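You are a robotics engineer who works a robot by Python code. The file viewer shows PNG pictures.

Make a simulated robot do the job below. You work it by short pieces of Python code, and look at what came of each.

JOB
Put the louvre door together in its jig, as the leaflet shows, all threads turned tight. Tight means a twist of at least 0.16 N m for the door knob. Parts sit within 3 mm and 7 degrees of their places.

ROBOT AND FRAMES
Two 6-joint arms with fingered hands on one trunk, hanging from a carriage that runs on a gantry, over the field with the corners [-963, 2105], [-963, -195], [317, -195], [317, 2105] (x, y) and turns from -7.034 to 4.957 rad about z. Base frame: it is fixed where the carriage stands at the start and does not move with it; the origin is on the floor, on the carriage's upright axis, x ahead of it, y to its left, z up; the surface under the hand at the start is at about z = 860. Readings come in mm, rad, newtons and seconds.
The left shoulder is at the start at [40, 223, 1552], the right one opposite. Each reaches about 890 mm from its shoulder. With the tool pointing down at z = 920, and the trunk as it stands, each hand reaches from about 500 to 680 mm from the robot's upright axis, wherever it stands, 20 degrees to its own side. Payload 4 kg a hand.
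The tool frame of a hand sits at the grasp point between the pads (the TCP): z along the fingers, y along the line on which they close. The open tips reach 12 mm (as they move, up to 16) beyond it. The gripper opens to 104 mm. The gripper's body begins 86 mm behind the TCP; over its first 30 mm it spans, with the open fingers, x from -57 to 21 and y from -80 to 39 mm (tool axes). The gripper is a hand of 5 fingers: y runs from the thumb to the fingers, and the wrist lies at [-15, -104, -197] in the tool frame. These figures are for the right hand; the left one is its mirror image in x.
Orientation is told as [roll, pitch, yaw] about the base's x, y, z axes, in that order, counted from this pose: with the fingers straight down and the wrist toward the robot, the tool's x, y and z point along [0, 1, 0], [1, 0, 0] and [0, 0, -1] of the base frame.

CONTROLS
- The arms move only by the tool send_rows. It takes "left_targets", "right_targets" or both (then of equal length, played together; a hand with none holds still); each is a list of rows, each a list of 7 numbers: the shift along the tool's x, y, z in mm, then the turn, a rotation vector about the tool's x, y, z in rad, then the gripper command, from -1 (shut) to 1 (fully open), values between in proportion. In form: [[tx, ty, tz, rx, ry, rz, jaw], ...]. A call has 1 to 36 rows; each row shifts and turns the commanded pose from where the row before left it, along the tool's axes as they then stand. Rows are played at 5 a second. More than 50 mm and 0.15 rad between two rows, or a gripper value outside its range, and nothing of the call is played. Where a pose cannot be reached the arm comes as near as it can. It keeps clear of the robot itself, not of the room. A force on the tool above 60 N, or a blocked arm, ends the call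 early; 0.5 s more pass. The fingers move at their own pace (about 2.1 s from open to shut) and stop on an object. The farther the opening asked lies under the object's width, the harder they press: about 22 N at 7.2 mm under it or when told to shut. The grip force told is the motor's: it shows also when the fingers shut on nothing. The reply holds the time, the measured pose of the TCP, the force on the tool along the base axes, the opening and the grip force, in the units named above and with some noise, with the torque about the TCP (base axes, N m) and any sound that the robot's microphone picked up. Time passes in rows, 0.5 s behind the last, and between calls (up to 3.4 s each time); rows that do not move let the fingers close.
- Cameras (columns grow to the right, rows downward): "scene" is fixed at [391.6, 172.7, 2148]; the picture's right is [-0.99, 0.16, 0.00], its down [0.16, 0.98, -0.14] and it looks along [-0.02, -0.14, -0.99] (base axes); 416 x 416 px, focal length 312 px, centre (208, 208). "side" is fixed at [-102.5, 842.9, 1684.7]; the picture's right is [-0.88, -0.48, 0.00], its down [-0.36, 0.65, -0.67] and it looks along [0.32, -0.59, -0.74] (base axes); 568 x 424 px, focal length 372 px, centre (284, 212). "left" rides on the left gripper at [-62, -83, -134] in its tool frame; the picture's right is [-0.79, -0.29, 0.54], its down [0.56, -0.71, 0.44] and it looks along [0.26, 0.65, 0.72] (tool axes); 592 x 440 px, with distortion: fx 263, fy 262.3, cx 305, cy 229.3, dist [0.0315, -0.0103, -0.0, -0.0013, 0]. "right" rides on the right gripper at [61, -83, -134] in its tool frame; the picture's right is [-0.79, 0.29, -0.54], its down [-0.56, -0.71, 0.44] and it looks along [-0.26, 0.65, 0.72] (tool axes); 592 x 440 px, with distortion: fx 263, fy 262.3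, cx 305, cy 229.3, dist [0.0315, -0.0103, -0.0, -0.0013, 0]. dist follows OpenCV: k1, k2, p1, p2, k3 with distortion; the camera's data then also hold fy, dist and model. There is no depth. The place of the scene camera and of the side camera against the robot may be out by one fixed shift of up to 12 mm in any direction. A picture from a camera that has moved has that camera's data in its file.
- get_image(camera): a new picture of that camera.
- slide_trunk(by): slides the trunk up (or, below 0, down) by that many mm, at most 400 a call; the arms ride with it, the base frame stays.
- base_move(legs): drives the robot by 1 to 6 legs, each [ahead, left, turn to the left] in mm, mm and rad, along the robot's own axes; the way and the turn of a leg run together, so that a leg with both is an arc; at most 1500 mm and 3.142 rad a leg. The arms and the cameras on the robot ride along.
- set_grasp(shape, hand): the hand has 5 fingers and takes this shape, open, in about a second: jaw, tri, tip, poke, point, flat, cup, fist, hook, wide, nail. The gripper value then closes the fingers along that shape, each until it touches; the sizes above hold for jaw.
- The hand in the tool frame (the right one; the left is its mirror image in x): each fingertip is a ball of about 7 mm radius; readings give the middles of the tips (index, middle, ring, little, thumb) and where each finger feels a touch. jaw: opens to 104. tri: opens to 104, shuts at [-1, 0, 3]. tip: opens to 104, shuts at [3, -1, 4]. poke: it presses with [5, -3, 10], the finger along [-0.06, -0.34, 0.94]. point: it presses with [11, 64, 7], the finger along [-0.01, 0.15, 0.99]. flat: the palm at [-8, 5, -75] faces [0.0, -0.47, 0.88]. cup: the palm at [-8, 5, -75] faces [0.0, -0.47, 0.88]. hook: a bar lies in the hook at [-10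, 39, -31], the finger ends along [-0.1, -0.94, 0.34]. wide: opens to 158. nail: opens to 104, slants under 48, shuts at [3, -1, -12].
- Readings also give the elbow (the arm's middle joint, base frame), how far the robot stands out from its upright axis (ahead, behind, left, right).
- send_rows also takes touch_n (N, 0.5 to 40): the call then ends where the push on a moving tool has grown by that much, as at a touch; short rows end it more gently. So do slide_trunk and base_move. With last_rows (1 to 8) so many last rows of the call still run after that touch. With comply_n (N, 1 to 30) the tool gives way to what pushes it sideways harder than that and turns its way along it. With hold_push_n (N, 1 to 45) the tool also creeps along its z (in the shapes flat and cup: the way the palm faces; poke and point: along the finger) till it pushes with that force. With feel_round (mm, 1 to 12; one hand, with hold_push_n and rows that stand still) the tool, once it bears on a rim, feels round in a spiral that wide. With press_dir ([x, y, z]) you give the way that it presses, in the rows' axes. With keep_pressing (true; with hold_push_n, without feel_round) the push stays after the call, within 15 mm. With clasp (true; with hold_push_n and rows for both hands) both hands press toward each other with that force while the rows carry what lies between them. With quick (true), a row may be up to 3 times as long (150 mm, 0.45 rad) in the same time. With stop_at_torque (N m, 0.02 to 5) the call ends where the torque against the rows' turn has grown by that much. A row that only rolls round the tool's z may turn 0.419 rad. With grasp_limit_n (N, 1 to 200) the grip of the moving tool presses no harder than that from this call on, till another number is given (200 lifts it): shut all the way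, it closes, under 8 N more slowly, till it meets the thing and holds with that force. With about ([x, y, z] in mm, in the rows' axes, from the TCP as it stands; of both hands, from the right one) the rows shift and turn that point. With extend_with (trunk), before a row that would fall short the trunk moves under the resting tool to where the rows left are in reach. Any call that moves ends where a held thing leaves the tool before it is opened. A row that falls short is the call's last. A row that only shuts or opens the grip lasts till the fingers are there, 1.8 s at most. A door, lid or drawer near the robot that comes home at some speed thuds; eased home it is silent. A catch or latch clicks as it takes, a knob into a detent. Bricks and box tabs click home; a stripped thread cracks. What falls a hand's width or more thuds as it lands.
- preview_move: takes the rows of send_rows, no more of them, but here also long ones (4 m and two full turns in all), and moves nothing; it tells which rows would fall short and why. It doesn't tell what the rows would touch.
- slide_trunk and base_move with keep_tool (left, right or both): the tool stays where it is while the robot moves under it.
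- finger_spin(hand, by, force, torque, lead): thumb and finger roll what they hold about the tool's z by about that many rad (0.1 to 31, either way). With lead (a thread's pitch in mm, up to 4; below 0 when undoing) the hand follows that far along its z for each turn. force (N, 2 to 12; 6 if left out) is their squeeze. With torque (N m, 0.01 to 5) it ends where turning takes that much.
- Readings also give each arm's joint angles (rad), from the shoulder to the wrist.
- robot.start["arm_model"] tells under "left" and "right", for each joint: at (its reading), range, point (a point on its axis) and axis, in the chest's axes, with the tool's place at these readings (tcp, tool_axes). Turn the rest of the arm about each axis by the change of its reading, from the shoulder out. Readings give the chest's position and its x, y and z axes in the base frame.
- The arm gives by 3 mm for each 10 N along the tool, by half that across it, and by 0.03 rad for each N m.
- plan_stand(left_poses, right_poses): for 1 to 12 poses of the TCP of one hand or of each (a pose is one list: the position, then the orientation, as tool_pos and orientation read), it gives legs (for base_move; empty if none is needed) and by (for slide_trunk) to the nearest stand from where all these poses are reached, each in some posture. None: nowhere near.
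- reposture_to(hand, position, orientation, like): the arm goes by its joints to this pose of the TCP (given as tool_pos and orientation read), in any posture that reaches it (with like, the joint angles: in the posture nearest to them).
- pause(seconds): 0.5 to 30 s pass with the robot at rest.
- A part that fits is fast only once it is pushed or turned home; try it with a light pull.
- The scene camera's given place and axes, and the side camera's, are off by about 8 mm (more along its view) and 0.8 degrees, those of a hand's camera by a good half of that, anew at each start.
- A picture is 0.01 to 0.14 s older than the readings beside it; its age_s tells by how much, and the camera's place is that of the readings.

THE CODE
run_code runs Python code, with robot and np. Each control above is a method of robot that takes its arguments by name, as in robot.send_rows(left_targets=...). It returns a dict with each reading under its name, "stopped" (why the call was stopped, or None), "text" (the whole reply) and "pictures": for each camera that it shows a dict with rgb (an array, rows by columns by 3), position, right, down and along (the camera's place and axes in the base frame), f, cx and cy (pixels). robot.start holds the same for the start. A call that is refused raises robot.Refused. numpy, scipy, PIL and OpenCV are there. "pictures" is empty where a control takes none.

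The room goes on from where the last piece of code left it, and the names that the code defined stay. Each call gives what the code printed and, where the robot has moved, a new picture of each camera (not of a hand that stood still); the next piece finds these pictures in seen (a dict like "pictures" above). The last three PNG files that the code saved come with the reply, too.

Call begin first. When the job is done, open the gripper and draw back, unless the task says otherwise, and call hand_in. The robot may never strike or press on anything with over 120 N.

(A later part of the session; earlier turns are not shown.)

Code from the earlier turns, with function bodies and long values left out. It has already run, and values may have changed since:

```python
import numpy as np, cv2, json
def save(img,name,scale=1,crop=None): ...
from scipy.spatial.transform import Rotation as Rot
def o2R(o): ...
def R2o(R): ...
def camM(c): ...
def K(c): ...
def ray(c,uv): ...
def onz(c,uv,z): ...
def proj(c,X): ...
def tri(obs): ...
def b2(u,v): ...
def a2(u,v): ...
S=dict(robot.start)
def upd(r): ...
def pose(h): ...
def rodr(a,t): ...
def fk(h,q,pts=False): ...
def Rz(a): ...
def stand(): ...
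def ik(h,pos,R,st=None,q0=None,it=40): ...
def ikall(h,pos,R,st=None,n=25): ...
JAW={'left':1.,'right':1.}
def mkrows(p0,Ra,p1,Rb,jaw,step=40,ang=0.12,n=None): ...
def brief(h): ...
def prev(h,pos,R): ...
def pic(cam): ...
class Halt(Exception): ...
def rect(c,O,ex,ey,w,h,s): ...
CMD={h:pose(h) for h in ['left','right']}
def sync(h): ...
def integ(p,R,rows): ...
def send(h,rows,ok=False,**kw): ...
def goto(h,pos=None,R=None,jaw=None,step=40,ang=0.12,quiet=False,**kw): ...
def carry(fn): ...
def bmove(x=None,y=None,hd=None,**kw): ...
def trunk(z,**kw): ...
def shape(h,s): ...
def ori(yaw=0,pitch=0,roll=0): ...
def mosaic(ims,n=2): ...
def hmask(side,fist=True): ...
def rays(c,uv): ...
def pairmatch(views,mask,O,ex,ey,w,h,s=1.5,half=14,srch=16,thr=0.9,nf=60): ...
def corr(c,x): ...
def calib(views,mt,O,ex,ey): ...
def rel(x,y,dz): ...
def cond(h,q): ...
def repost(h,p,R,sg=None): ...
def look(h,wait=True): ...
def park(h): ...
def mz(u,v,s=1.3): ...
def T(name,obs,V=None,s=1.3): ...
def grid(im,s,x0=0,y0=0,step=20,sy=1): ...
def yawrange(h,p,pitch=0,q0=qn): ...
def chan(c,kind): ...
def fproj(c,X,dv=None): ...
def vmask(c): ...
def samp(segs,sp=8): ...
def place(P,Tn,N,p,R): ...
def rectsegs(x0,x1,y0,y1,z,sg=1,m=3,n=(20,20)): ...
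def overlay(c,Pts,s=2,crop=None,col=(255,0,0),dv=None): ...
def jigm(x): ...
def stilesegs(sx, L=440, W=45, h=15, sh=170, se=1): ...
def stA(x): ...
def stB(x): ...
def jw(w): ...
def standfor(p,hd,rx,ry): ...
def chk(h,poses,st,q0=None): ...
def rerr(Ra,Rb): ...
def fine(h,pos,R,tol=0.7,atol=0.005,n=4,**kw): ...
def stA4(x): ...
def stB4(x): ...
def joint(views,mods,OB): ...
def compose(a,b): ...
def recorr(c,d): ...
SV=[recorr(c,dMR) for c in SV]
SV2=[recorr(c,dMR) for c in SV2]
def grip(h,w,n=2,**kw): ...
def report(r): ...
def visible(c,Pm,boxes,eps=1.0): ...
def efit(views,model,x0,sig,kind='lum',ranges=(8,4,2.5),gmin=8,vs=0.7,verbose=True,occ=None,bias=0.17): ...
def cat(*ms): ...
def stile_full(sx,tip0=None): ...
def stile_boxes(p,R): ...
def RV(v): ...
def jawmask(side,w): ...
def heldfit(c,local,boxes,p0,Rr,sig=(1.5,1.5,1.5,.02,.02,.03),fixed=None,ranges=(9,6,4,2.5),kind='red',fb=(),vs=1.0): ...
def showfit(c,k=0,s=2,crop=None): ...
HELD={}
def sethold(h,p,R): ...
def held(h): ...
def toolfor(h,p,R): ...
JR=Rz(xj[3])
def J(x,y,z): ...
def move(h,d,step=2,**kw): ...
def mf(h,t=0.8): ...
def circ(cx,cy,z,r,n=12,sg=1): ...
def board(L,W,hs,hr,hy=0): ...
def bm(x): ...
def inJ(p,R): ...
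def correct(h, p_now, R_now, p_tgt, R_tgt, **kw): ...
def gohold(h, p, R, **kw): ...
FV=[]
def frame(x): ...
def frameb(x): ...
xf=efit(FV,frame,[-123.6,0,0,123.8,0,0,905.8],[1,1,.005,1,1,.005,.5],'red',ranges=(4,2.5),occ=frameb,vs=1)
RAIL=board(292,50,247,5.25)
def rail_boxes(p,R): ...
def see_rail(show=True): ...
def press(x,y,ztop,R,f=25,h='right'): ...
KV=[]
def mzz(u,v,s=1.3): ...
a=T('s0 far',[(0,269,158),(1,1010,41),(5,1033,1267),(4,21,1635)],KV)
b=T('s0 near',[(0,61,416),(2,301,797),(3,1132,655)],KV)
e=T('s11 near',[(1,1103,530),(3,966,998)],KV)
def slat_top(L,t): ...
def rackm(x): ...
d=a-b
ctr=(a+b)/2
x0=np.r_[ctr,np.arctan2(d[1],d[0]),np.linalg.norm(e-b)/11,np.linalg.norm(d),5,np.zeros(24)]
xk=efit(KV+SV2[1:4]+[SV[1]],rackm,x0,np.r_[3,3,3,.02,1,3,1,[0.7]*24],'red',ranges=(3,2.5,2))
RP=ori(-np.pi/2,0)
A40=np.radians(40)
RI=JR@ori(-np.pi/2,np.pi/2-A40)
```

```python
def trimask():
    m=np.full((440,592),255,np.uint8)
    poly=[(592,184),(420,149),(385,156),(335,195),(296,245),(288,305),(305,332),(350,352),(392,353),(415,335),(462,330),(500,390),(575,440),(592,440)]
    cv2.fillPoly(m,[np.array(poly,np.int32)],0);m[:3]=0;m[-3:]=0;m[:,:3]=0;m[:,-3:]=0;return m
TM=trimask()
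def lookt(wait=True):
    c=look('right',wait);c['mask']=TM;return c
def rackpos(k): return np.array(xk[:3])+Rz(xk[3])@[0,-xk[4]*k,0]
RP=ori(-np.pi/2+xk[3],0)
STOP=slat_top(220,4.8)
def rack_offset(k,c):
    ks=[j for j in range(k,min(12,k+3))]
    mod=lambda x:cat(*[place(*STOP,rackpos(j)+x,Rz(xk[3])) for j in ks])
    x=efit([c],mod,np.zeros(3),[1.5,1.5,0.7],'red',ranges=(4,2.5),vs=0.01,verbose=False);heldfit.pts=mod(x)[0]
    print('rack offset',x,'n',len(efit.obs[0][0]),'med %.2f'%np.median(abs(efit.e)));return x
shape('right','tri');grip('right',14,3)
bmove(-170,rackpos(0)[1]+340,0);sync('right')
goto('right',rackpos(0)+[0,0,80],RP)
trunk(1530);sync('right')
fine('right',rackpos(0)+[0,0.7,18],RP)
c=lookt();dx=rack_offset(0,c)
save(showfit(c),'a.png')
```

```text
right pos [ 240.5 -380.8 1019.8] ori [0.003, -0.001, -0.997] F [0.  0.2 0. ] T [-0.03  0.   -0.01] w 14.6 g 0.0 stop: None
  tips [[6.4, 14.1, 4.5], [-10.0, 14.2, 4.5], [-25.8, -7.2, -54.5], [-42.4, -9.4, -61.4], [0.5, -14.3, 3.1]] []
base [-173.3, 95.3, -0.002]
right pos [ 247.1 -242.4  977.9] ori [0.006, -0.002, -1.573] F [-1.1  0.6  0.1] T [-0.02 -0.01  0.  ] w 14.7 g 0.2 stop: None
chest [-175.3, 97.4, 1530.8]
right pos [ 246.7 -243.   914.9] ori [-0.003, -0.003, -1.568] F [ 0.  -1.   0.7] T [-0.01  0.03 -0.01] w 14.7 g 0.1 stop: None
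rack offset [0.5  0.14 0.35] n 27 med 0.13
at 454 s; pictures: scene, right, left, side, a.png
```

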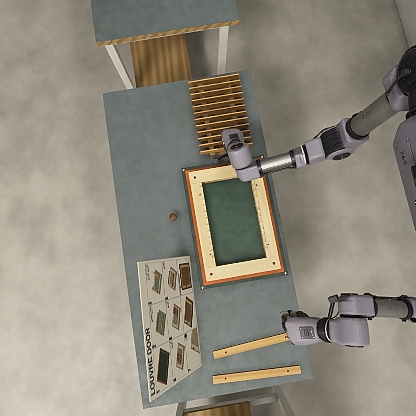

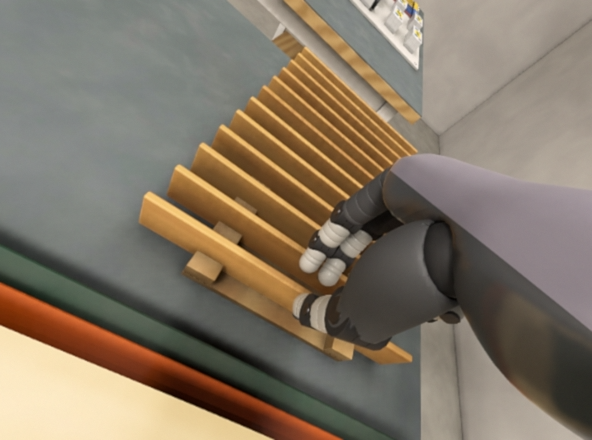

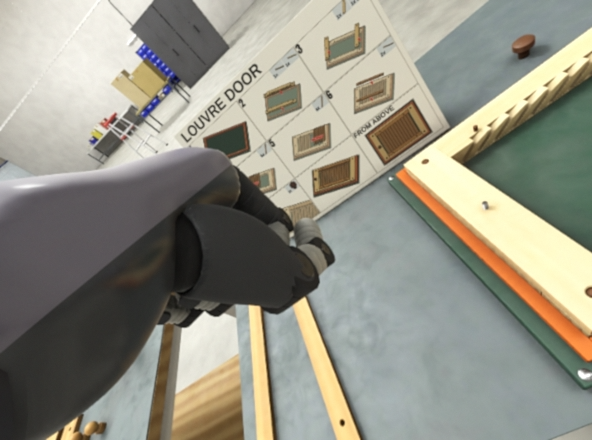

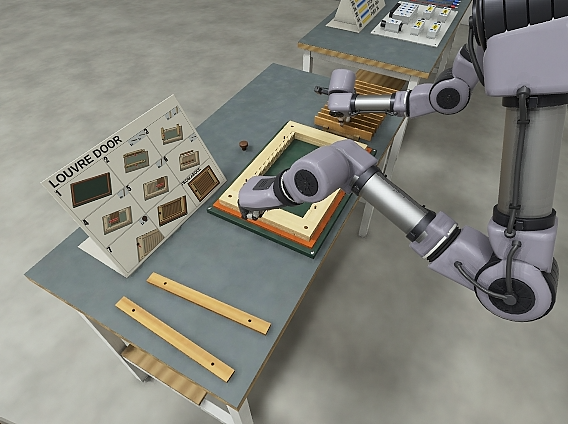

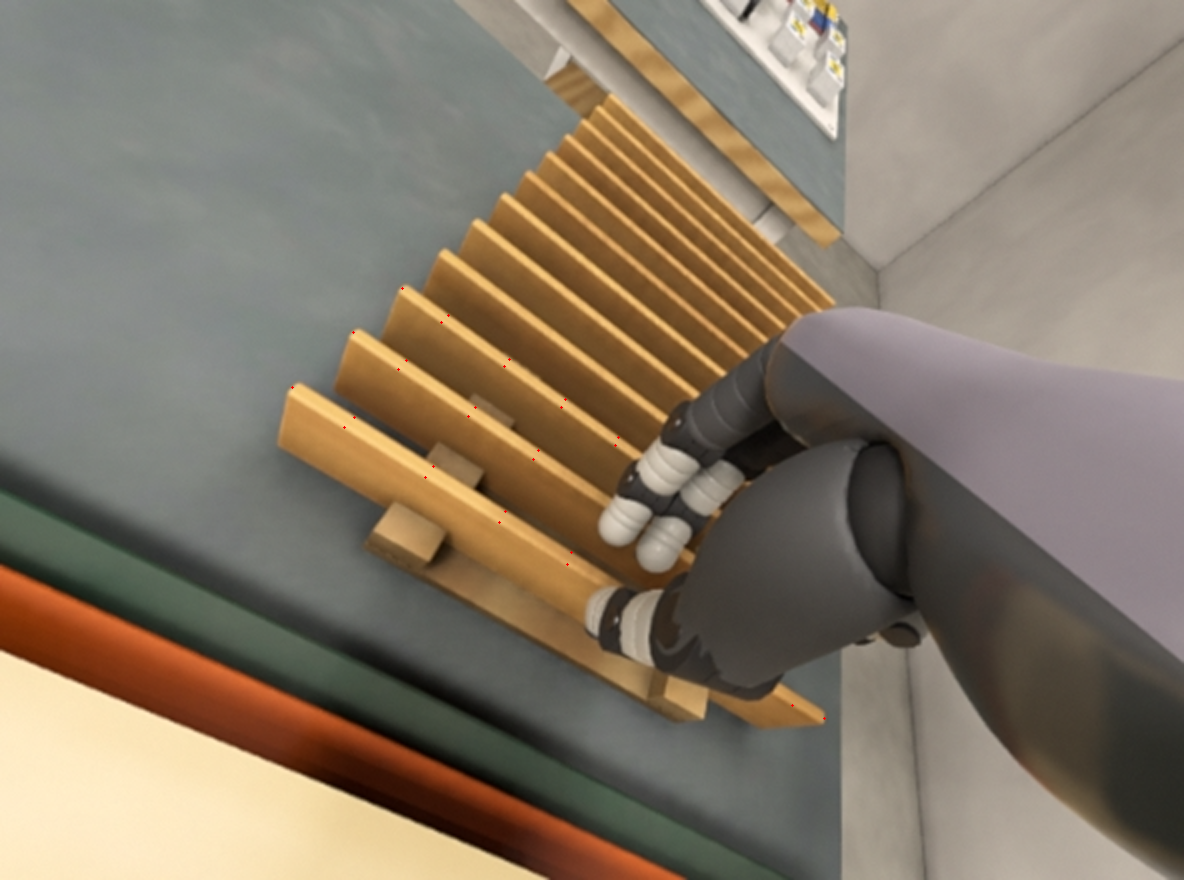

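```python
def slat_sil(W=34,L=220,t=5):
    h=W/2
    s=[((-L/2+2,t/2,-h),(L/2-2,t/2,-h),(0,-1,0),36),((-L/2+2,-t/2,h),(L/2-2,-t/2,h),(0,0,-1),36)]
    for e in(1,-1): s+=[((e*L/2,-t/2,-h+2),(e*L/2,-t/2,h-2),(-e,0,0),6),((e*L/2,-1,-h),(e*L/2,1,-h),(-e,0,0),1)]
    return samp(s)
def slat_boxes(p,R): return [(p,R,np.array([109.5,2.0,SW/2-0.5]))]
x=efit([c,KV[1],KV[4]],lambda x:place(*slat_sil(x[0]),rackpos(0)+[0,0,-x[0]/2],RP),[34],[4],'rb',ranges=(5,2.5),vs=0.5)
SW=34.
pg=rackpos(0)+[dx[0],dx[1]+0.3,-2.3]
goto('right',pg,RP,step=5,touch_n=3)
grip('right',0,3)
move('right',(0,0,20),5);move('right',(0,0,60),15)
c=lookt();print(S['right_mean force'],S['right_touch'])
pt,Rt=pose('right')
ps,Rs=heldfit(c,slat_sil(SW),slat_boxes,pt+Rt@[0,0,14.7],Rt,sig=(1,1,2,.1,.03,.03),kind='rb',ranges=(6,4,2.5));sethold('right',ps,Rs);print(HELD['right'][0],Rot.from_matrix(HELD['right'][1]).as_rotvec().round(3).tolist())
save(overlay(c,heldfit.pts,3,(100,120,480,400)),'a.png')
```

```text
fit [32.3308] 
  sd [0.299] n [45, 38, 18] med 0.08 dv [-0.5, 0.4, 0.1, -1.1, 0.9, 0.0, -0.9, 0.3, 0.1]
  >> stopped in row 5 (right hand): the force on the tool changed by as much as was asked; the commanded pose now lies on the row's line, as far along as the tool got
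right pos [ 246.4 -243.7  901.8] ori [-0.003, -0.005, -1.568] F [-0.4 -0.1  0.6] T [ 0.01  0.01 -0.01] w 14.7 g 0.1 stop: stopped in row 5 (right hand): the force on the tool changed by as much as was asked; the commanded pose now lies on the row's line, as far along as the tool got
right pos [ 246.  -246.   902.8] ori [-0.003, -0.005, -1.568] F [ 0.4 -1.  -0.9] T [-0.04 -0.03  0.03] w 0.0 g 21.3 stop: None
  tips [[5.7, 6.3, 5.5], [-10.9, 5.5, 3.7], [-27.3, -6.1, -64.1], [-43.8, -8.0, -69.0], [0.2, -8.4, 2.6]] [('right_touch', [[6.1, 2.4, 4.8], [-9.8, 1.5, 3.3], None, None, [0.6, -3.9, 2.6]])]
right pos [ 245.9 -244.8  922.7] ori [-0.003, -0.003, -1.568] F [-0.2 -0.2 -0.1] T [ 0.01  0.   -0.03] w 0.0 g 21.9 stop: None
right pos [ 247.2 -243.7  982.8] ori [-0.003, -0.003, -1.568] F [-0.2 -0.3 -0.6] T [-0.01 -0.01  0.03] w 0.0 g 21.7 stop: None
[0.18, 0.14, -0.41] [[6.8, 1.7, 5.1], [-9.9, 0.8, 3.5], None, None, [0.6, -4.6, 3.3]]
fit [-0.976, 1.2688, 1.0421, 0.0742, 0.0359, -0.0276] 
  sd [0.518, 0.368, 0.817, 0.011, 0.009, 0.006] n [30] med 0.08 dv [0.0, -0.0, -0.0]
[-0.98 -1.27 13.66] [0.074, -0.036, 0.027]
at 460 s; pictures: scene, right, side, a.png
```

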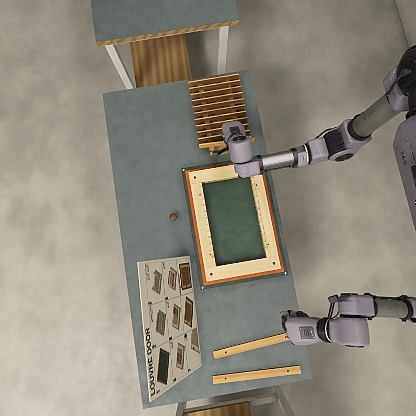

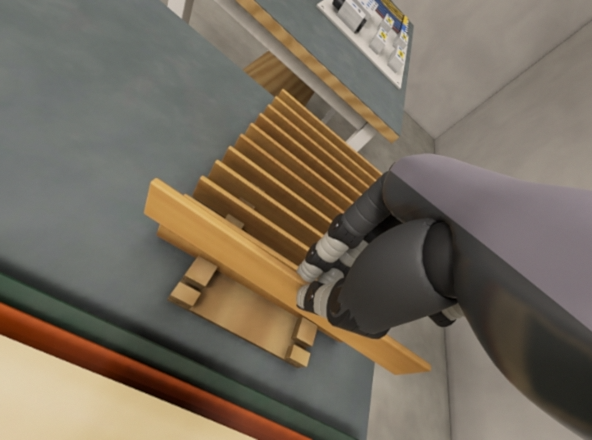

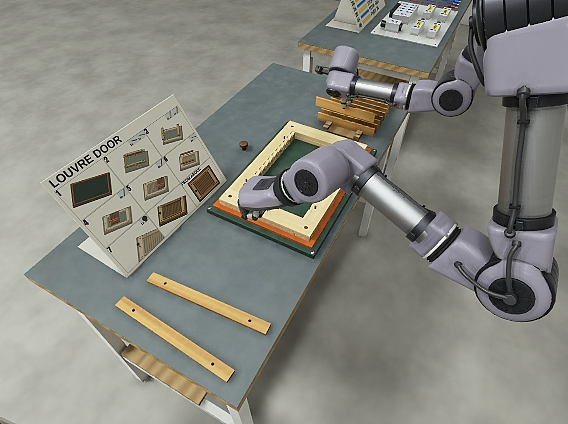

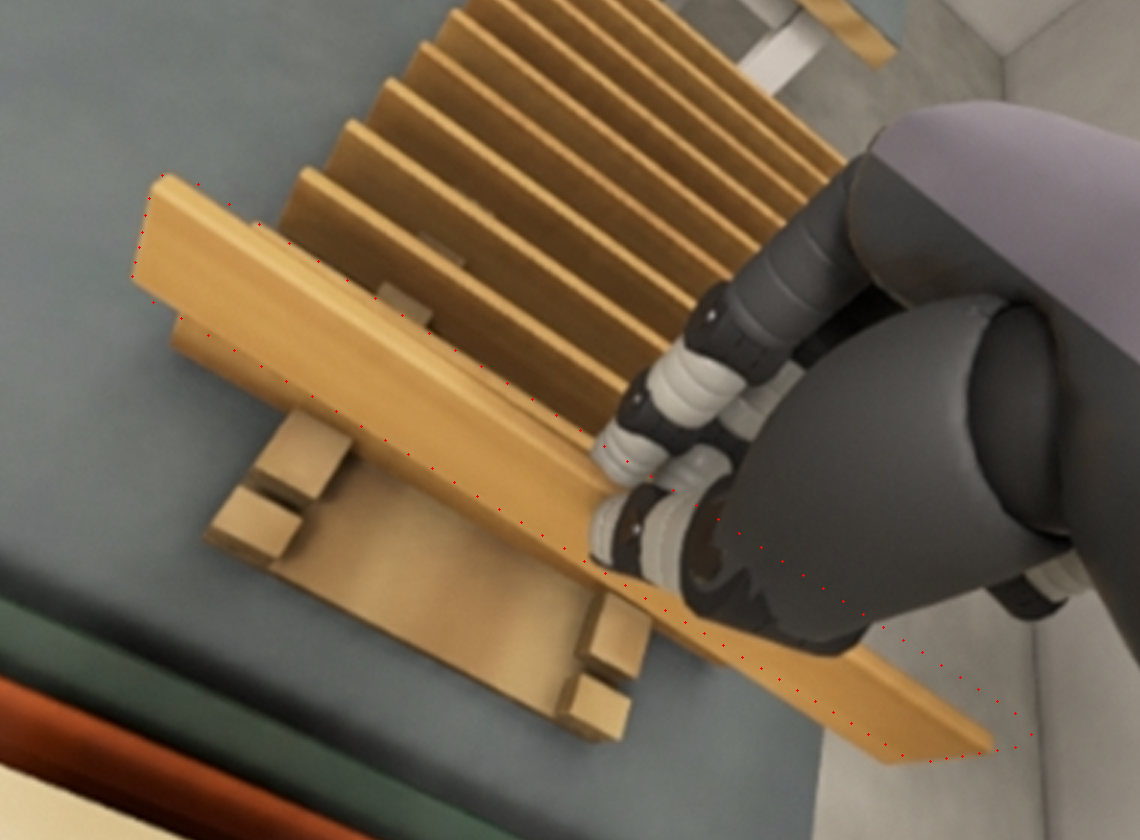

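```python
SW=32.
ps,Rs=heldfit(c,slat_sil(SW),slat_boxes,pt+Rt@[0,-1.5,20.5],Rt,sig=(1,1,2,.15,.03,.03),kind='rb',ranges=(5,4,2.5));sethold('right',ps,Rs);print(HELD['right'][0],Rot.from_matrix(HELD['right'][1]).as_rotvec().round(3).tolist())
save(overlay(c,heldfit.pts,3,(100,120,480,400)),'a.png')
```

```text
fit [0.0751, -0.6549, 0.485, 0.0431, 0.0053, -0.041] 
  sd [0.37, 0.289, 0.499, 0.007, 0.007, 0.004] n [29] med 0.08 dv [-0.0, 0.0, -0.0]
[ 0.07 -0.84 20.02] [0.043, -0.005, 0.041]
at 460 s; pictures: a.png
```

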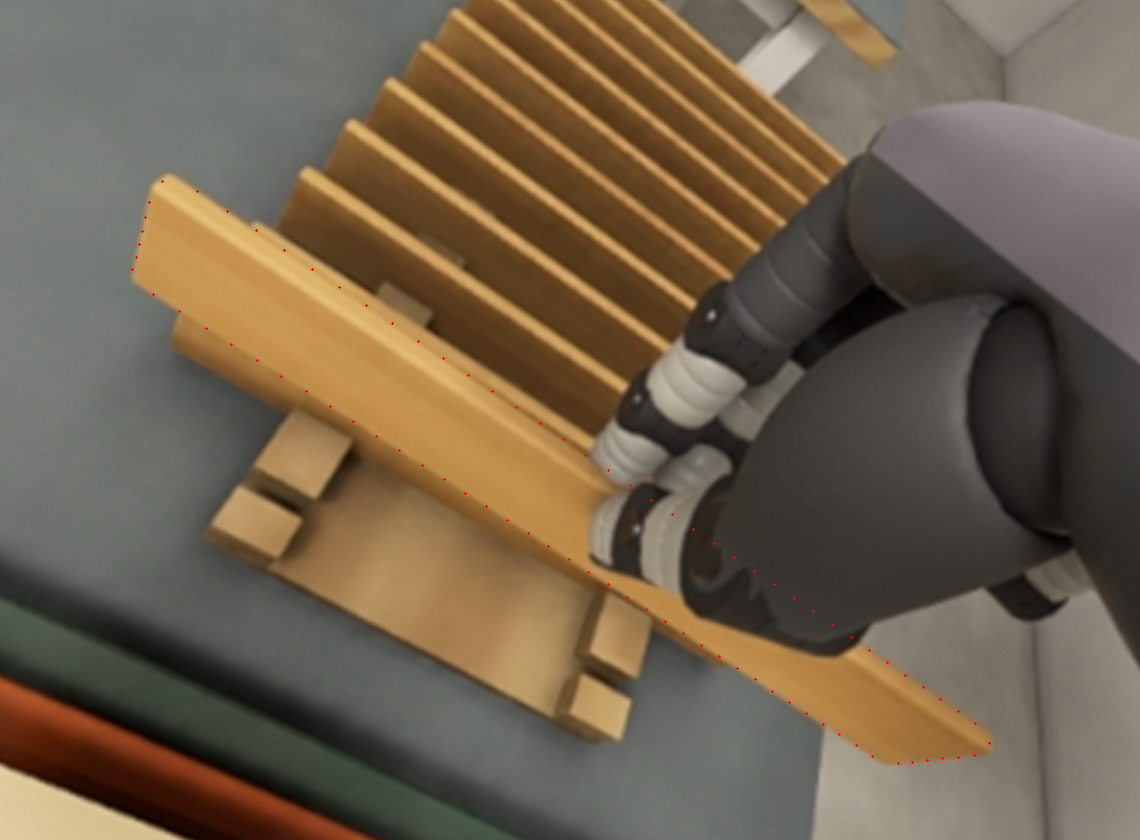

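```python
def inhand(c=None,sig=(1,1,1.5,.08,.03,.03),rg=(4,2.5),show=False):
    if c is None: c=lookt()
    ps,Rs=heldfit_q(c,slat_sil(SW),slat_boxes,*held('right'),sig=sig,kind='rb',ranges=rg);sethold('right',ps,Rs)
    print('in hand',HELD['right'][0],Rot.from_matrix(HELD['right'][1]).as_rotvec().round(3).tolist(),'n',len(efit.obs[0][0]),'med %.2f'%np.median(abs(efit.e)))
    if show: save(overlay(c,heldfit.pts,3,(100,120,480,400)),'a.png')
    return c
import io,contextlib
def heldfit_q(*a,**k):
    with contextlib.redirect_stdout(io.StringIO()): return heldfit(*a,**k)
goto('right',*toolfor('right',rackpos(0)+[0,0,12],RP),step=12)
inhand()
robot.pause(seconds=4)
inhand(show=True);print(S['right_touch'])
```

```text
right pos [ 247.5 -244.   931.2] ori [0.009, -0.04, -1.533] F [-0.7 -0.2 -0.4] T [-0.02 -0.01  0.01] w 0.0 g 22.4 stop: None
in hand [-0.08  1.22 19.54] [0.045, -0.012, 0.048] n 53 med 0.06
in hand [ 0.11  1.24 19.72] [0.051, -0.01, 0.04] n 54 med 0.06
[[5.8, 2.5, 5.8], [-10.2, 1.2, 4.4], None, None, [-0.1, -4.2, 3.3]]
at 467 s; pictures: scene, right, side, a.png
```

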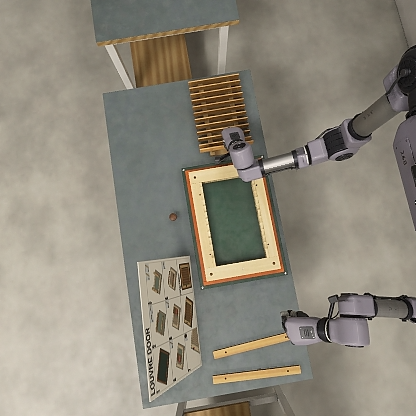

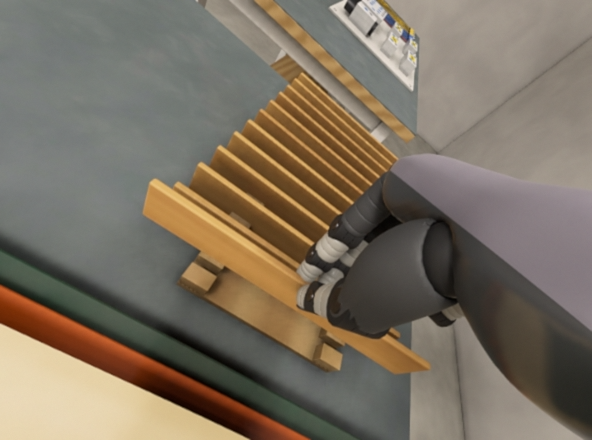

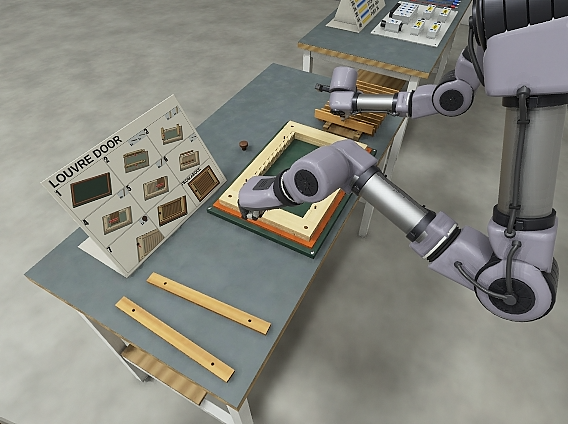

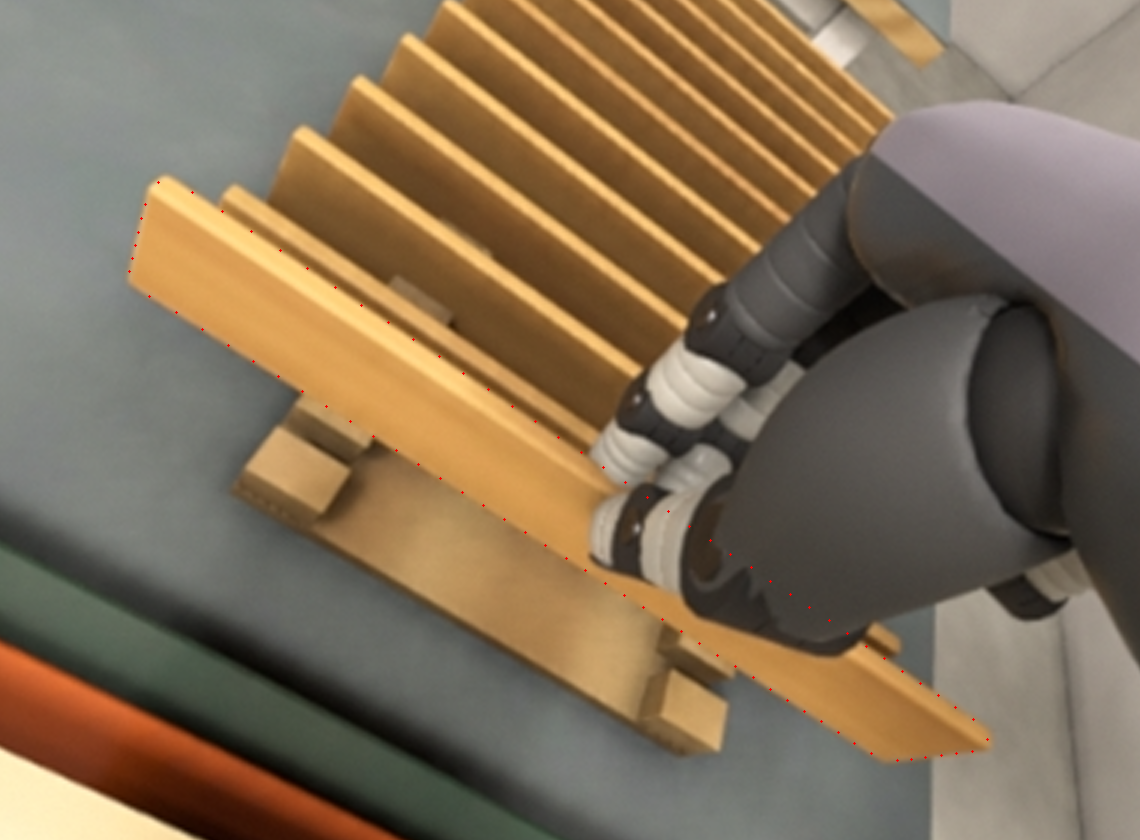

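```python
for c_ in SV[:4]+SV2[:3]+FV+KV:
    p,R=c_['tool'];print((R.T@(c_['position']-p)),Rot.from_matrix(R.T@camM(c_)).as_rotvec().round(4).tolist(),c_['age_s'])
for i in range(3):
    c_=lookt();p,R=c_['tool'];print('now',(R.T@(c_['position']-p)),Rot.from_matrix(R.T@camM(c_)).as_rotvec().round(4).tolist(),p)
    inhand(c_)
```

```text
[  65.72  -83.97 -132.02] [-0.6044, 0.8205, 2.4657] 0.026
[  63.55  -85.34 -132.32] [-0.6058, 0.8211, 2.4672] 0.018
[  66.62  -83.87 -133.56] [-0.6064, 0.819, 2.4666] 0.026
[  65.57  -84.83 -132.35] [-0.6049, 0.8229, 2.4675] 0.017
[  67.41  -85.94 -132.95] [-0.6045, 0.8181, 2.4669] 0.026
[  65.82  -83.36 -133.25] [-0.6088, 0.8223, 2.4677] 0.034
[  68.25  -84.46 -131.98] [-0.6084, 0.8218, 2.4658] 0.027
[  66.66  -83.33 -132.73] [-0.6088, 0.8214, 2.4652] 0.025
[  64.39  -83.26 -132.95] [-0.6085, 0.8219, 2.4677] 0.015
[  67.21  -83.16 -132.64] [-0.6045, 0.821, 2.4673] 0.027
[  66.13  -82.99 -131.57] [-0.6091, 0.8225, 2.4644] 0.015
[  66.96  -82.64 -131.25] [-0.6078, 0.824, 2.4641] 0.042
[  66.73  -83.76 -131.98] [-0.61, 0.8192, 2.463] 0.016
[  65.8   -82.97 -132.82] [-0.6072, 0.8206, 2.4663] 0.045
[  65.88  -83.57 -132.57] [-0.6056, 0.821, 2.4677] 0.036
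[  67.75  -83.08 -131.78] [-0.6075, 0.8213, 2.4669] 0.047
[  65.53  -85.84 -131.3 ] [-0.6085, 0.8222, 2.4652] 0.045
now [  66.73  -81.35 -132.59] [-0.606, 0.8217, 2.4674] [ 247.6 -244.1  931.5]
in hand [ 0.17  1.3  19.83] [0.052, -0.011, 0.041] n 51 med 0.07
now [  66.73  -81.35 -132.59] [-0.6059, 0.8218, 2.4675] [ 247.6 -244.1  931.5]
in hand [ 0.17  1.29 19.83] [0.051, -0.011, 0.041] n 54 med 0.06
now [  66.73  -81.35 -132.59] [-0.606, 0.8218, 2.4675] [ 247.6 -244.1  931.5]
in hand [ 0.2   1.32 19.87] [0.052, -0.011, 0.041] n 53 med 0.06
at 468 s; pictures: scene, side
```

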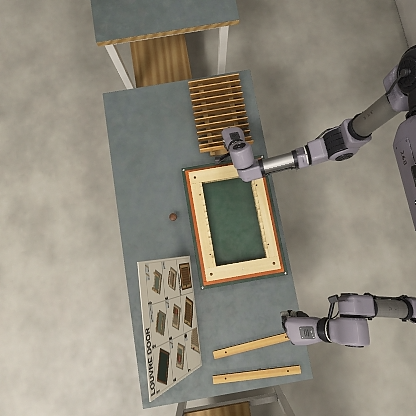

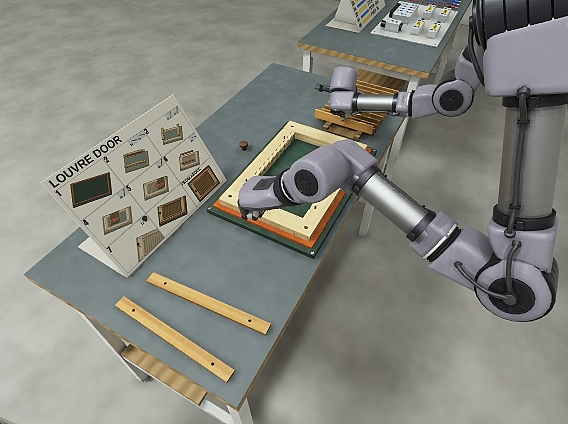

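```python
vs_=SV+SV2+FV+KV
CAMP=np.mean([c_['tool'][1].T@(c_['position']-c_['tool'][0]) for c_ in vs_],0)
CAMR=Rot.from_matrix([c_['tool'][1].T@camM(c_) for c_ in vs_]).mean().as_matrix();print(CAMP)
def lookt(wait=True,mask=None):
    c=look('right',wait);c['mask']=TM if mask is None else mask
    p,R=c['tool'];Rc=camM(c)@CAMR.T
    Rm=Rot.from_matrix([R,Rc]).mean().as_matrix();pm=(p+c['position']-Rc@CAMP)/2
    c['tool']=(pm,Rm);c['position']=pm+Rm@CAMP;c['right'],c['down'],c['along']=(Rm@CAMR).T;c.pop('_M',None)
    return c
INH=[np.array([0,-0.9,19.8]),RV([0.05,-0.011,0.041])]
def inhand(c=None,sig=(1,1,1.5,.08,.03,.03),rg=(4,2.5),show=False):
    if c is None: c=lookt()
    pt,Rt=c['tool']
    ps,Rs=heldfit_q(c,slat_sil(SW),slat_boxes,pt+Rt@INH[0],Rt@INH[1],sig=sig,kind='rb',ranges=rg)
    INH[0]=Rt.T@(ps-pt);INH[1]=Rt.T@Rs
    print('in hand',INH[0],Rot.from_matrix(INH[1]).as_rotvec().round(3).tolist(),'n',len(efit.obs[0][0]),'med %.2f'%np.median(abs(efit.e)))
    if show: save(overlay(c,heldfit.pts,3,(100,120,480,400)),'a.png')
    return c
U=RI[:,2];N=-RI[:,1];XS=RI[:,0];FO=np.array([0.,0.2])
def slot(k,s=0,dn=0): return J(FO[0],FO[1]+143-26*k,905.7-13)+s*U+dn*N
def tool_for(p,R=RI):
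    Rt=R@INH[1].T;return p-Rt@INH[0],Rt
move('right',(0,0,35),12)
goto('right',(262,-200,968),ori(-np.pi/2,0.4),step=15,ang=0.06)
bmove(-165,330)
goto('right',*tool_for(slot(4,-75)),step=15,ang=0.06)
c=inhand(show=True)
def frame2(x): return cat(frame(x),place(*RAIL,J(0,-195,905.7),JR),place(*RAIL,J(0,195,905.7),JR))
def frameb2(x): return frameb(x)+rail_boxes(J(0,-195,905.7),JR)+rail_boxes(J(0,195,905.7),JR)
pt,Rt=c['tool']
xf2=efit([c],frame2,xf,[.7,.7,.002,.7,.7,.002,.3],'red',ranges=(4,2.5),occ=lambda x:frameb2(x)+slat_boxes(pt+Rt@INH[0],Rt@INH[1]),vs=1)
heldfit.pts=frame2(xf2)[0];save(showfit(c),'b.png')
```

```text
[  66.57  -83.97 -132.29]
right pos [ 247.  -245.5  965.6] ori [0.009, -0.041, -1.532] F [ 0.3 -1.   0. ] T [-0.02  0.01  0.01] w 0.0 g 22.2 stop: None
right pos [ 262.2 -199.6  968.8] ori [0.004, 0.404, -1.568] F [0.4 0.3 0.2] T [-0.03  0.02  0.04] w 0.0 g 22.0 stop: None
base [-165.5, 337.4, -0.01]
right pos [273.2  23.1 952.5] ori [0.06, 0.824, -1.507] F [ 0.4  0.4 -0.4] T [-0.02 -0.03  0.02] w 0.0 g 22.0 stop: None
in hand [-0.17 -1.75 20.09] [0.066, 0.005, 0.028] n 55 med 0.09
fit [-122.9096, 0.3431, -0.0008, 123.8951, -0.0593, -0.0015, 905.2954] 
  sd [0.236, 0.186, 0.002, 0.121, 0.095, 0.001, 0.136] n [121] med 0.11 dv [-0.6, 0.4, -0.6]
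at 476 s; pictures: scene, right, left, side, a.png, b.png
```

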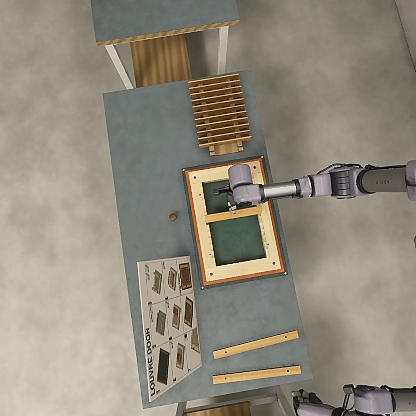

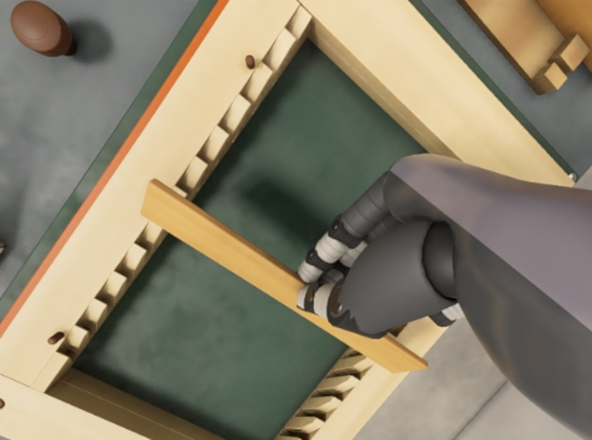

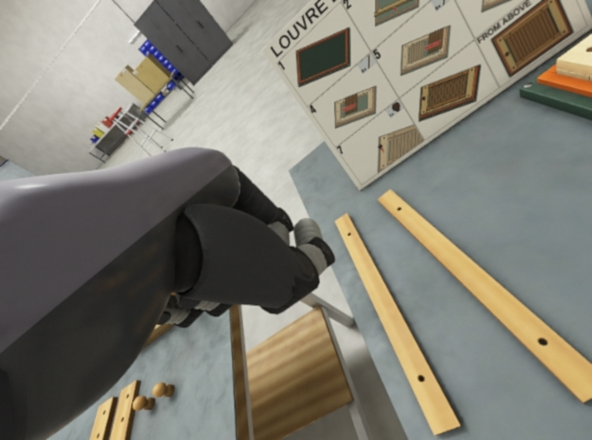

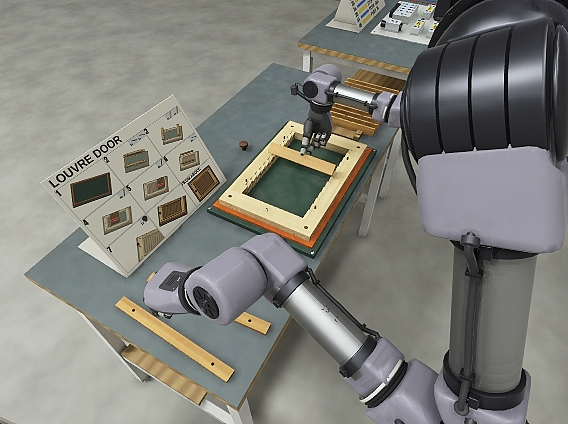

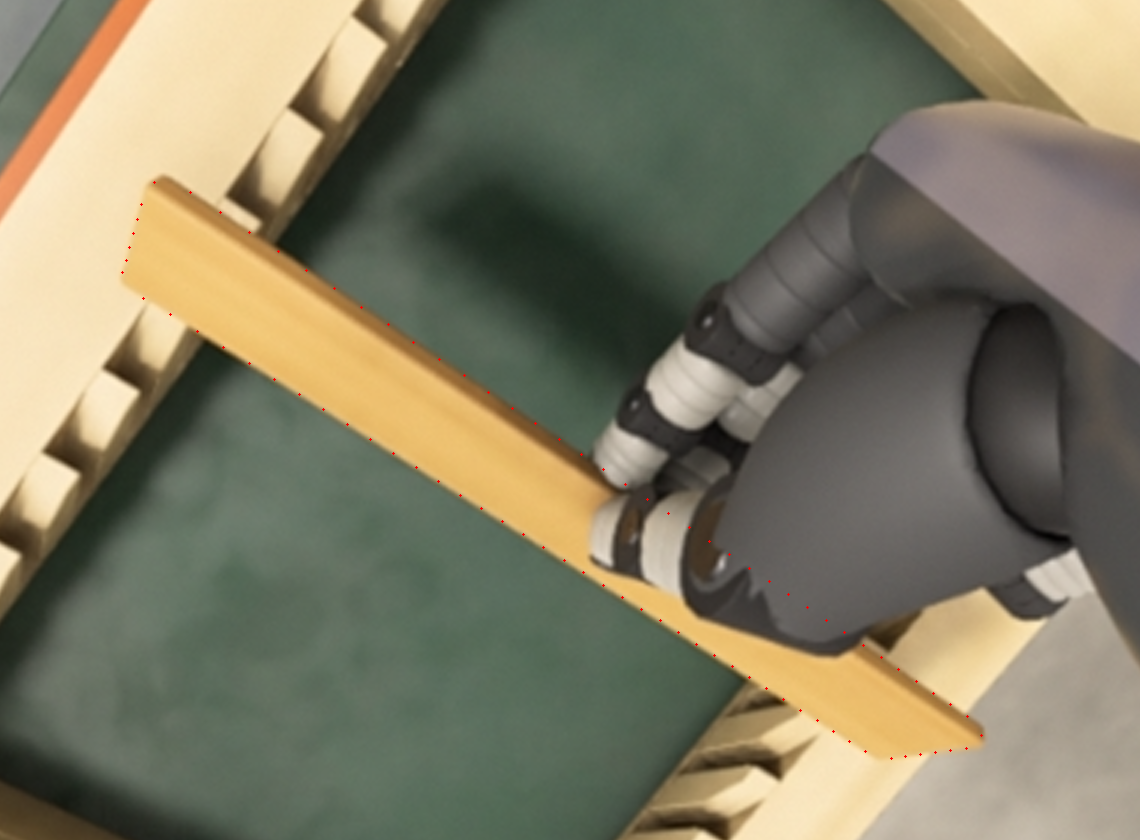

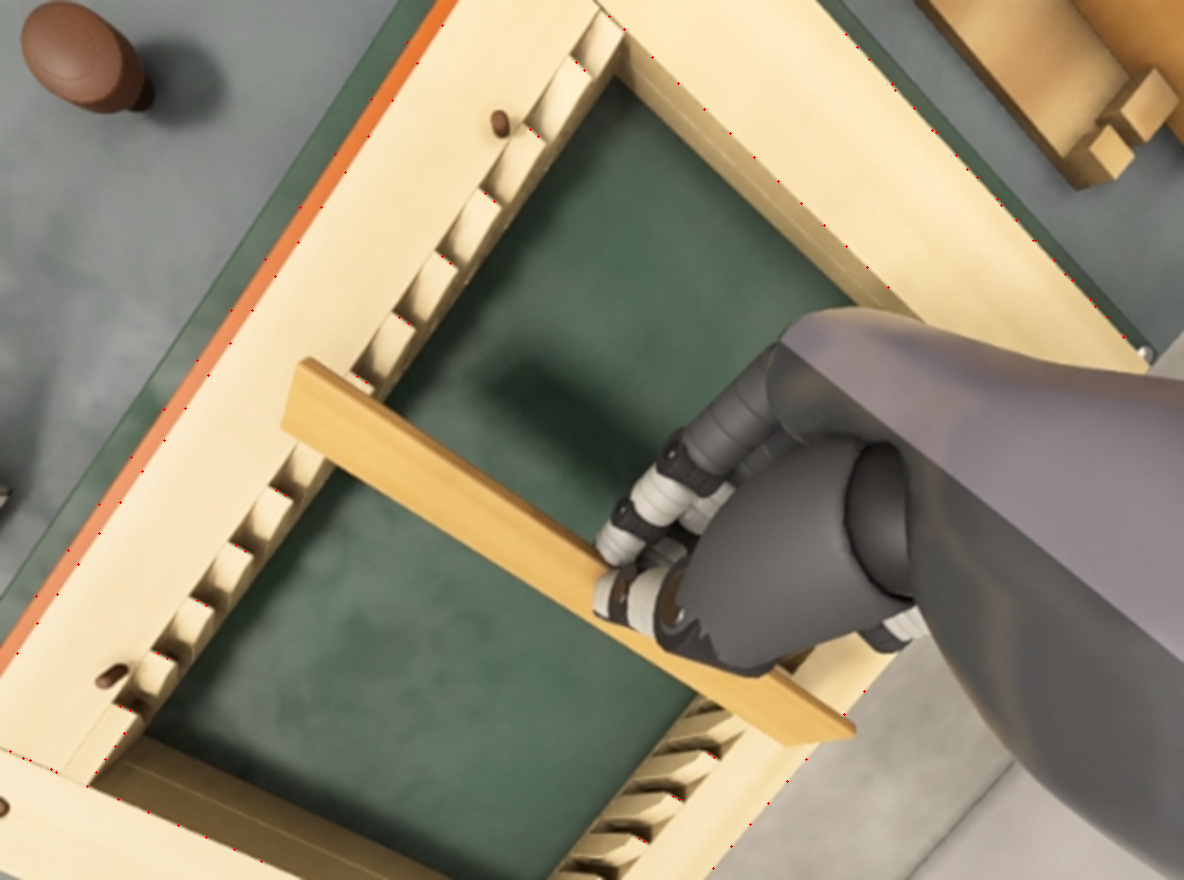

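```python
xf=np.array([-123.2,0.35,-0.0005,123.8,0,-0.0005,905.6]);FO=np.array([0.3,0.2])
FRAME=frame2(xf);FRB=frameb2(xf);DONE=[]
SL=[None,None]
def see(k,show=False,rg=(4,2.5)):
    c=lookt();pt,Rt=c['tool']
    ps,Rs=heldfit_q(c,slat_sil(SW),slat_boxes,pt+Rt@INH[0],Rt@INH[1],sig=(1,1,1.5,.04,.03,.03),kind='rb',ranges=rg)
    INH[0]=Rt.T@(ps-pt);INH[1]=Rt.T@Rs;n1=len(efit.obs[0][0]);m1=np.median(abs(efit.e));pts=heldfit.pts
    bx=FRB+[(ps,Rs,np.array([112,4,19.]))]+[b for j in DONE for b in slat_boxes(slot(j,1.2),RI)]
    efit([c],lambda x:FRAME,[0.],[1.],'red',ranges=(4,2.5),occ=lambda x:bx,vs=1.,verbose=False)
    dv=efit.dv[0];SL[0]=ps+dv;SL[1]=Rs;d=SL[0]-slot(k);rv=Rot.from_matrix(RI.T@Rs).as_rotvec()
    out=dict(x=d@XS,s=d@U,n=d@N,rv=rv,c=c,n1=n1,m1=m1)
    print('slat %d: x %.1f s %.1f n %.1f rot %s | hand %s %s | n %d/%d med %.2f/%.2f dv %s F %s'%(k,d@XS,d@U,d@N,np.round(rv,3).tolist(),np.round(INH[0],1).tolist(),np.round(Rot.from_matrix(INH[1]).as_rotvec(),3).tolist(),n1,len(efit.obs[0][0]),m1,np.median(abs(efit.e)),np.round(dv,1).tolist(),S['right_mean force']))
    if show:
        im=overlay(c,pts,2.5)
        for u,v in fproj(c,FRAME[0][efit.obs[0][0]],dv): cv2.circle(im,(int((u+.5)*2.5),int((v+.5)*2.5)),1,(0,0,255),-1)
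        save(im[100:1100,100:1300],'a.png')
    return out
def toslot(k,s,dn=0,dx=0,R=None,**kw):
    p=slot(k,s,dn)+dx*XS;R=RI if R is None else R
    D=R@SL[1].T;Rt=SL[1]@INH[1].T;pt=SL[0]-Rt@INH[0]
    p0=CMD['right'][0].copy();tp=p0+(p+D@(pt-SL[0])-pt)
    r=goto('right',tp,D@CMD['right'][1],quiet=True,**kw)
    SL[0]=p+(CMD['right'][0]-tp);SL[1]=R
    return r
def send(h,rows,ok=False,**kw):
    p0,Ra=CMD[h]
    r=upd(robot.send_rows(**{h+'_targets':rows},**kw)); JAW[h]=rows[-1][6]
    report(r);p1,Rb=integ(p0,Ra,rows)
    if r['stopped'] and "lies on the row's line" in r['stopped'] and not any(k in kw for k in ['hold_push_n','comply_n','about']) and np.linalg.norm(p1-p0)>1:
        d=p1-p0;t=np.clip((pose(h)[0]-p0)@d/(d@d),0,1);CMD[h]=(p0+t*d,Ra@RV(t*Rot.from_matrix(Ra.T@Rb).as_rotvec()))
    elif r['stopped'] or 'out of reach' in r['text'] or any(k in kw for k in ['hold_push_n','comply_n','about']): sync(h)
    else: CMD[h]=(p1,Rb)
    if 'out of reach' in r['text']: brief(h); raise Halt('short')
    if r['stopped'] and not ok and not any(k in kw for k in ['touch_n','stop_at_torque','feel_round']):
        brief(h); raise Halt(r['stopped'])
    return r
_rep=report
def report(r):
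    if r.get('stopped') and 'changed by as much' in r['stopped']:
        print('  >> touch');return
    _rep(r)
bmove(-165,460)
see(0)
toslot(0,-46,-0.5,step=10);o=see(0)
toslot(0,-43,-0.5,step=3);o=see(0,True)
```

```text
base [-164.7, 457.2, -0.012]
slat 0: x -1.6 s -59.1 n 12.5 rot [0.017, 0.006, -0.01] | hand [-0.3, -1.8, 20.0] [0.065, -0.003, 0.034] | n 56/122 med 0.08/0.13 dv [0.1, -0.5, -1.6] F [0.13, -0.08, -0.32]
slat 0: x 0.4 s -46.9 n -1.1 rot [-0.001, -0.001, -0.0] | hand [-0.6, -2.0, 19.8] [0.062, -0.003, 0.034] | n 56/115 med 0.07/0.15 dv [0.5, -0.4, -0.4] F [0.07, 0.14, 0.12]
slat 0: x -0.3 s -43.2 n -0.6 rot [0.001, 0.0, -0.0] | hand [-0.5, -2.0, 19.9] [0.063, -0.002, 0.034] | n 56/119 med 0.05/0.19 dv [0.9, -0.5, -0.4] F [0.04, 0.33, -0.44]
at 481 s; pictures: scene, right, left, side, a.png
```

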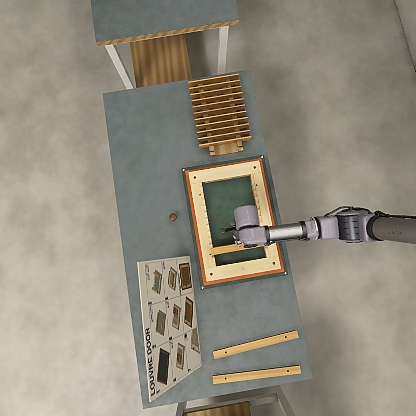

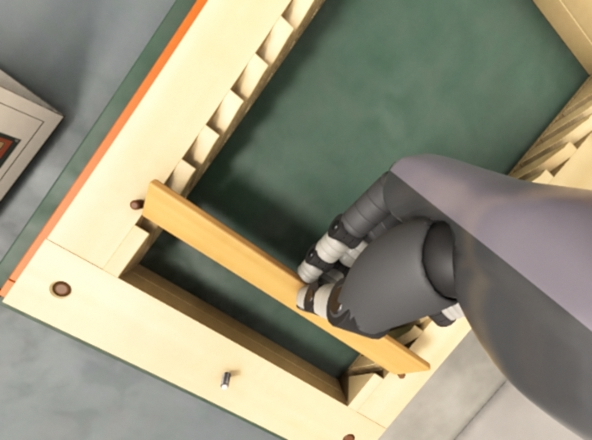

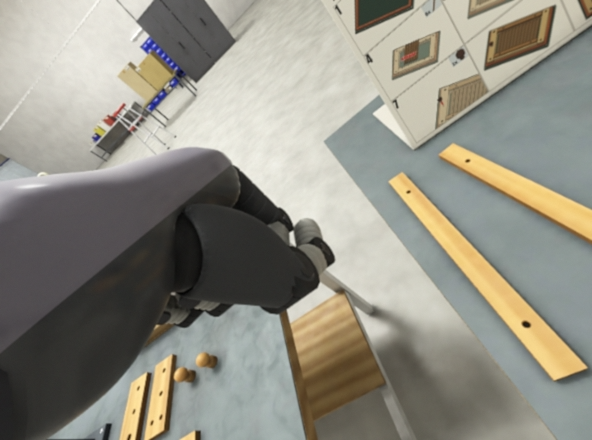

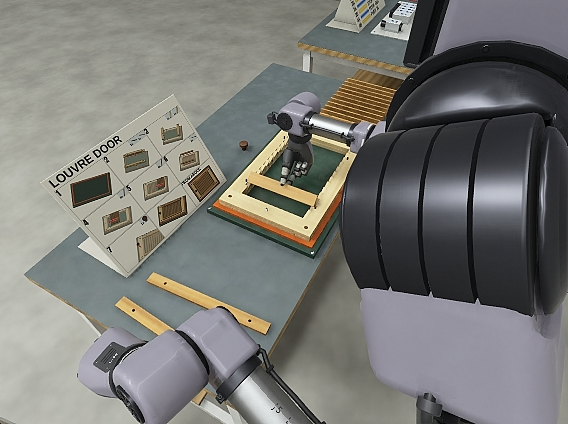

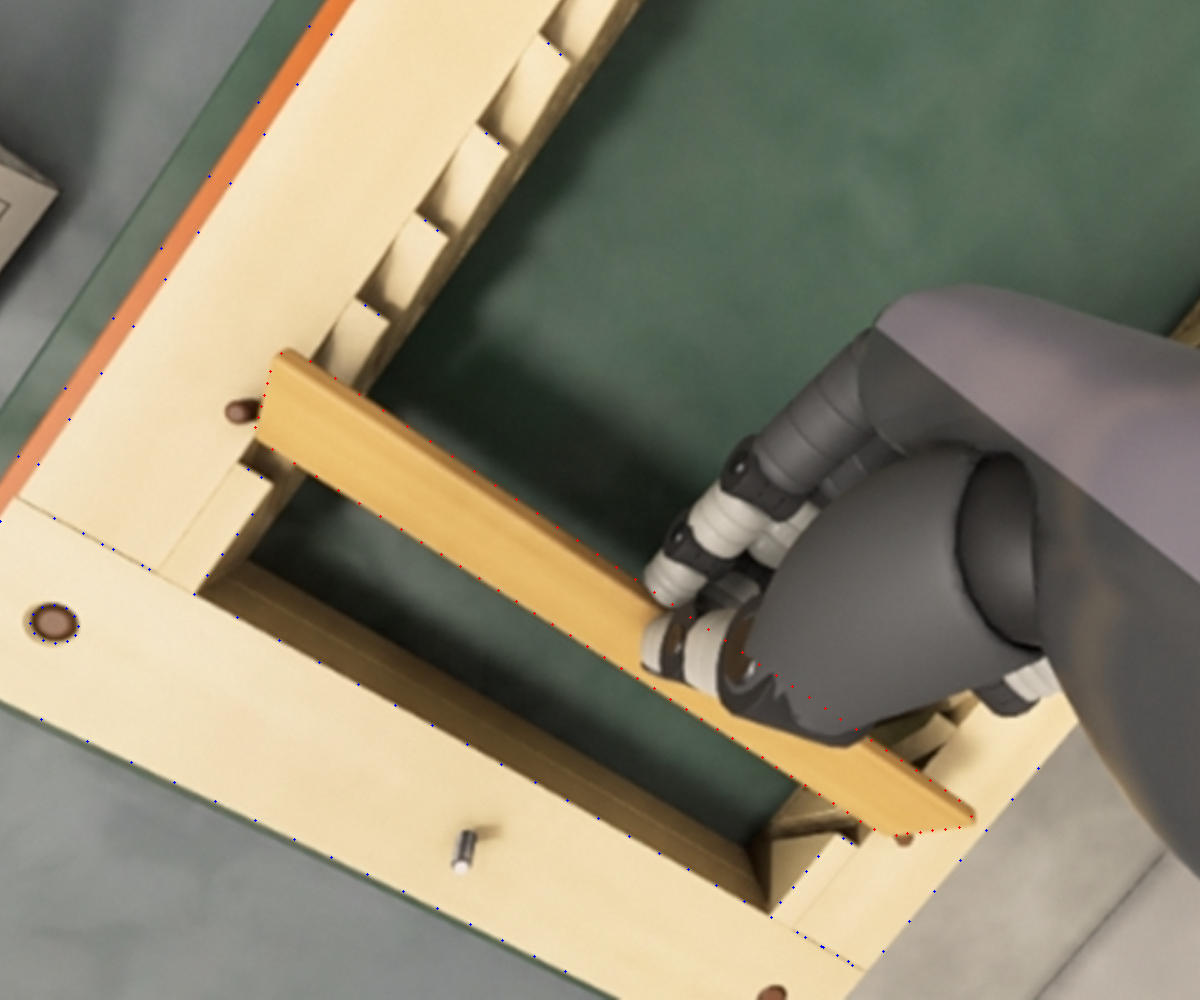

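```python
toslot(0,-33,-0.5,step=2,touch_n=6);o=see(0)
if abs(o['rv'][1])<0.015 and abs(o['rv'][2])<0.015:
    toslot(0,-20,-0.2,step=2,touch_n=6);o=see(0,True)
```

```text
slat 0: x -0.4 s -33.1 n 0.1 rot [0.028, -0.034, 0.009] | hand [-0.6, -2.5, 19.6] [0.092, -0.034, 0.043] | n 57/112 med 0.08/0.16 dv [0.5, -1.3, -0.7] F [-0.22, -0.01, 0.61]
at 483 s; pictures: scene, right, side
```

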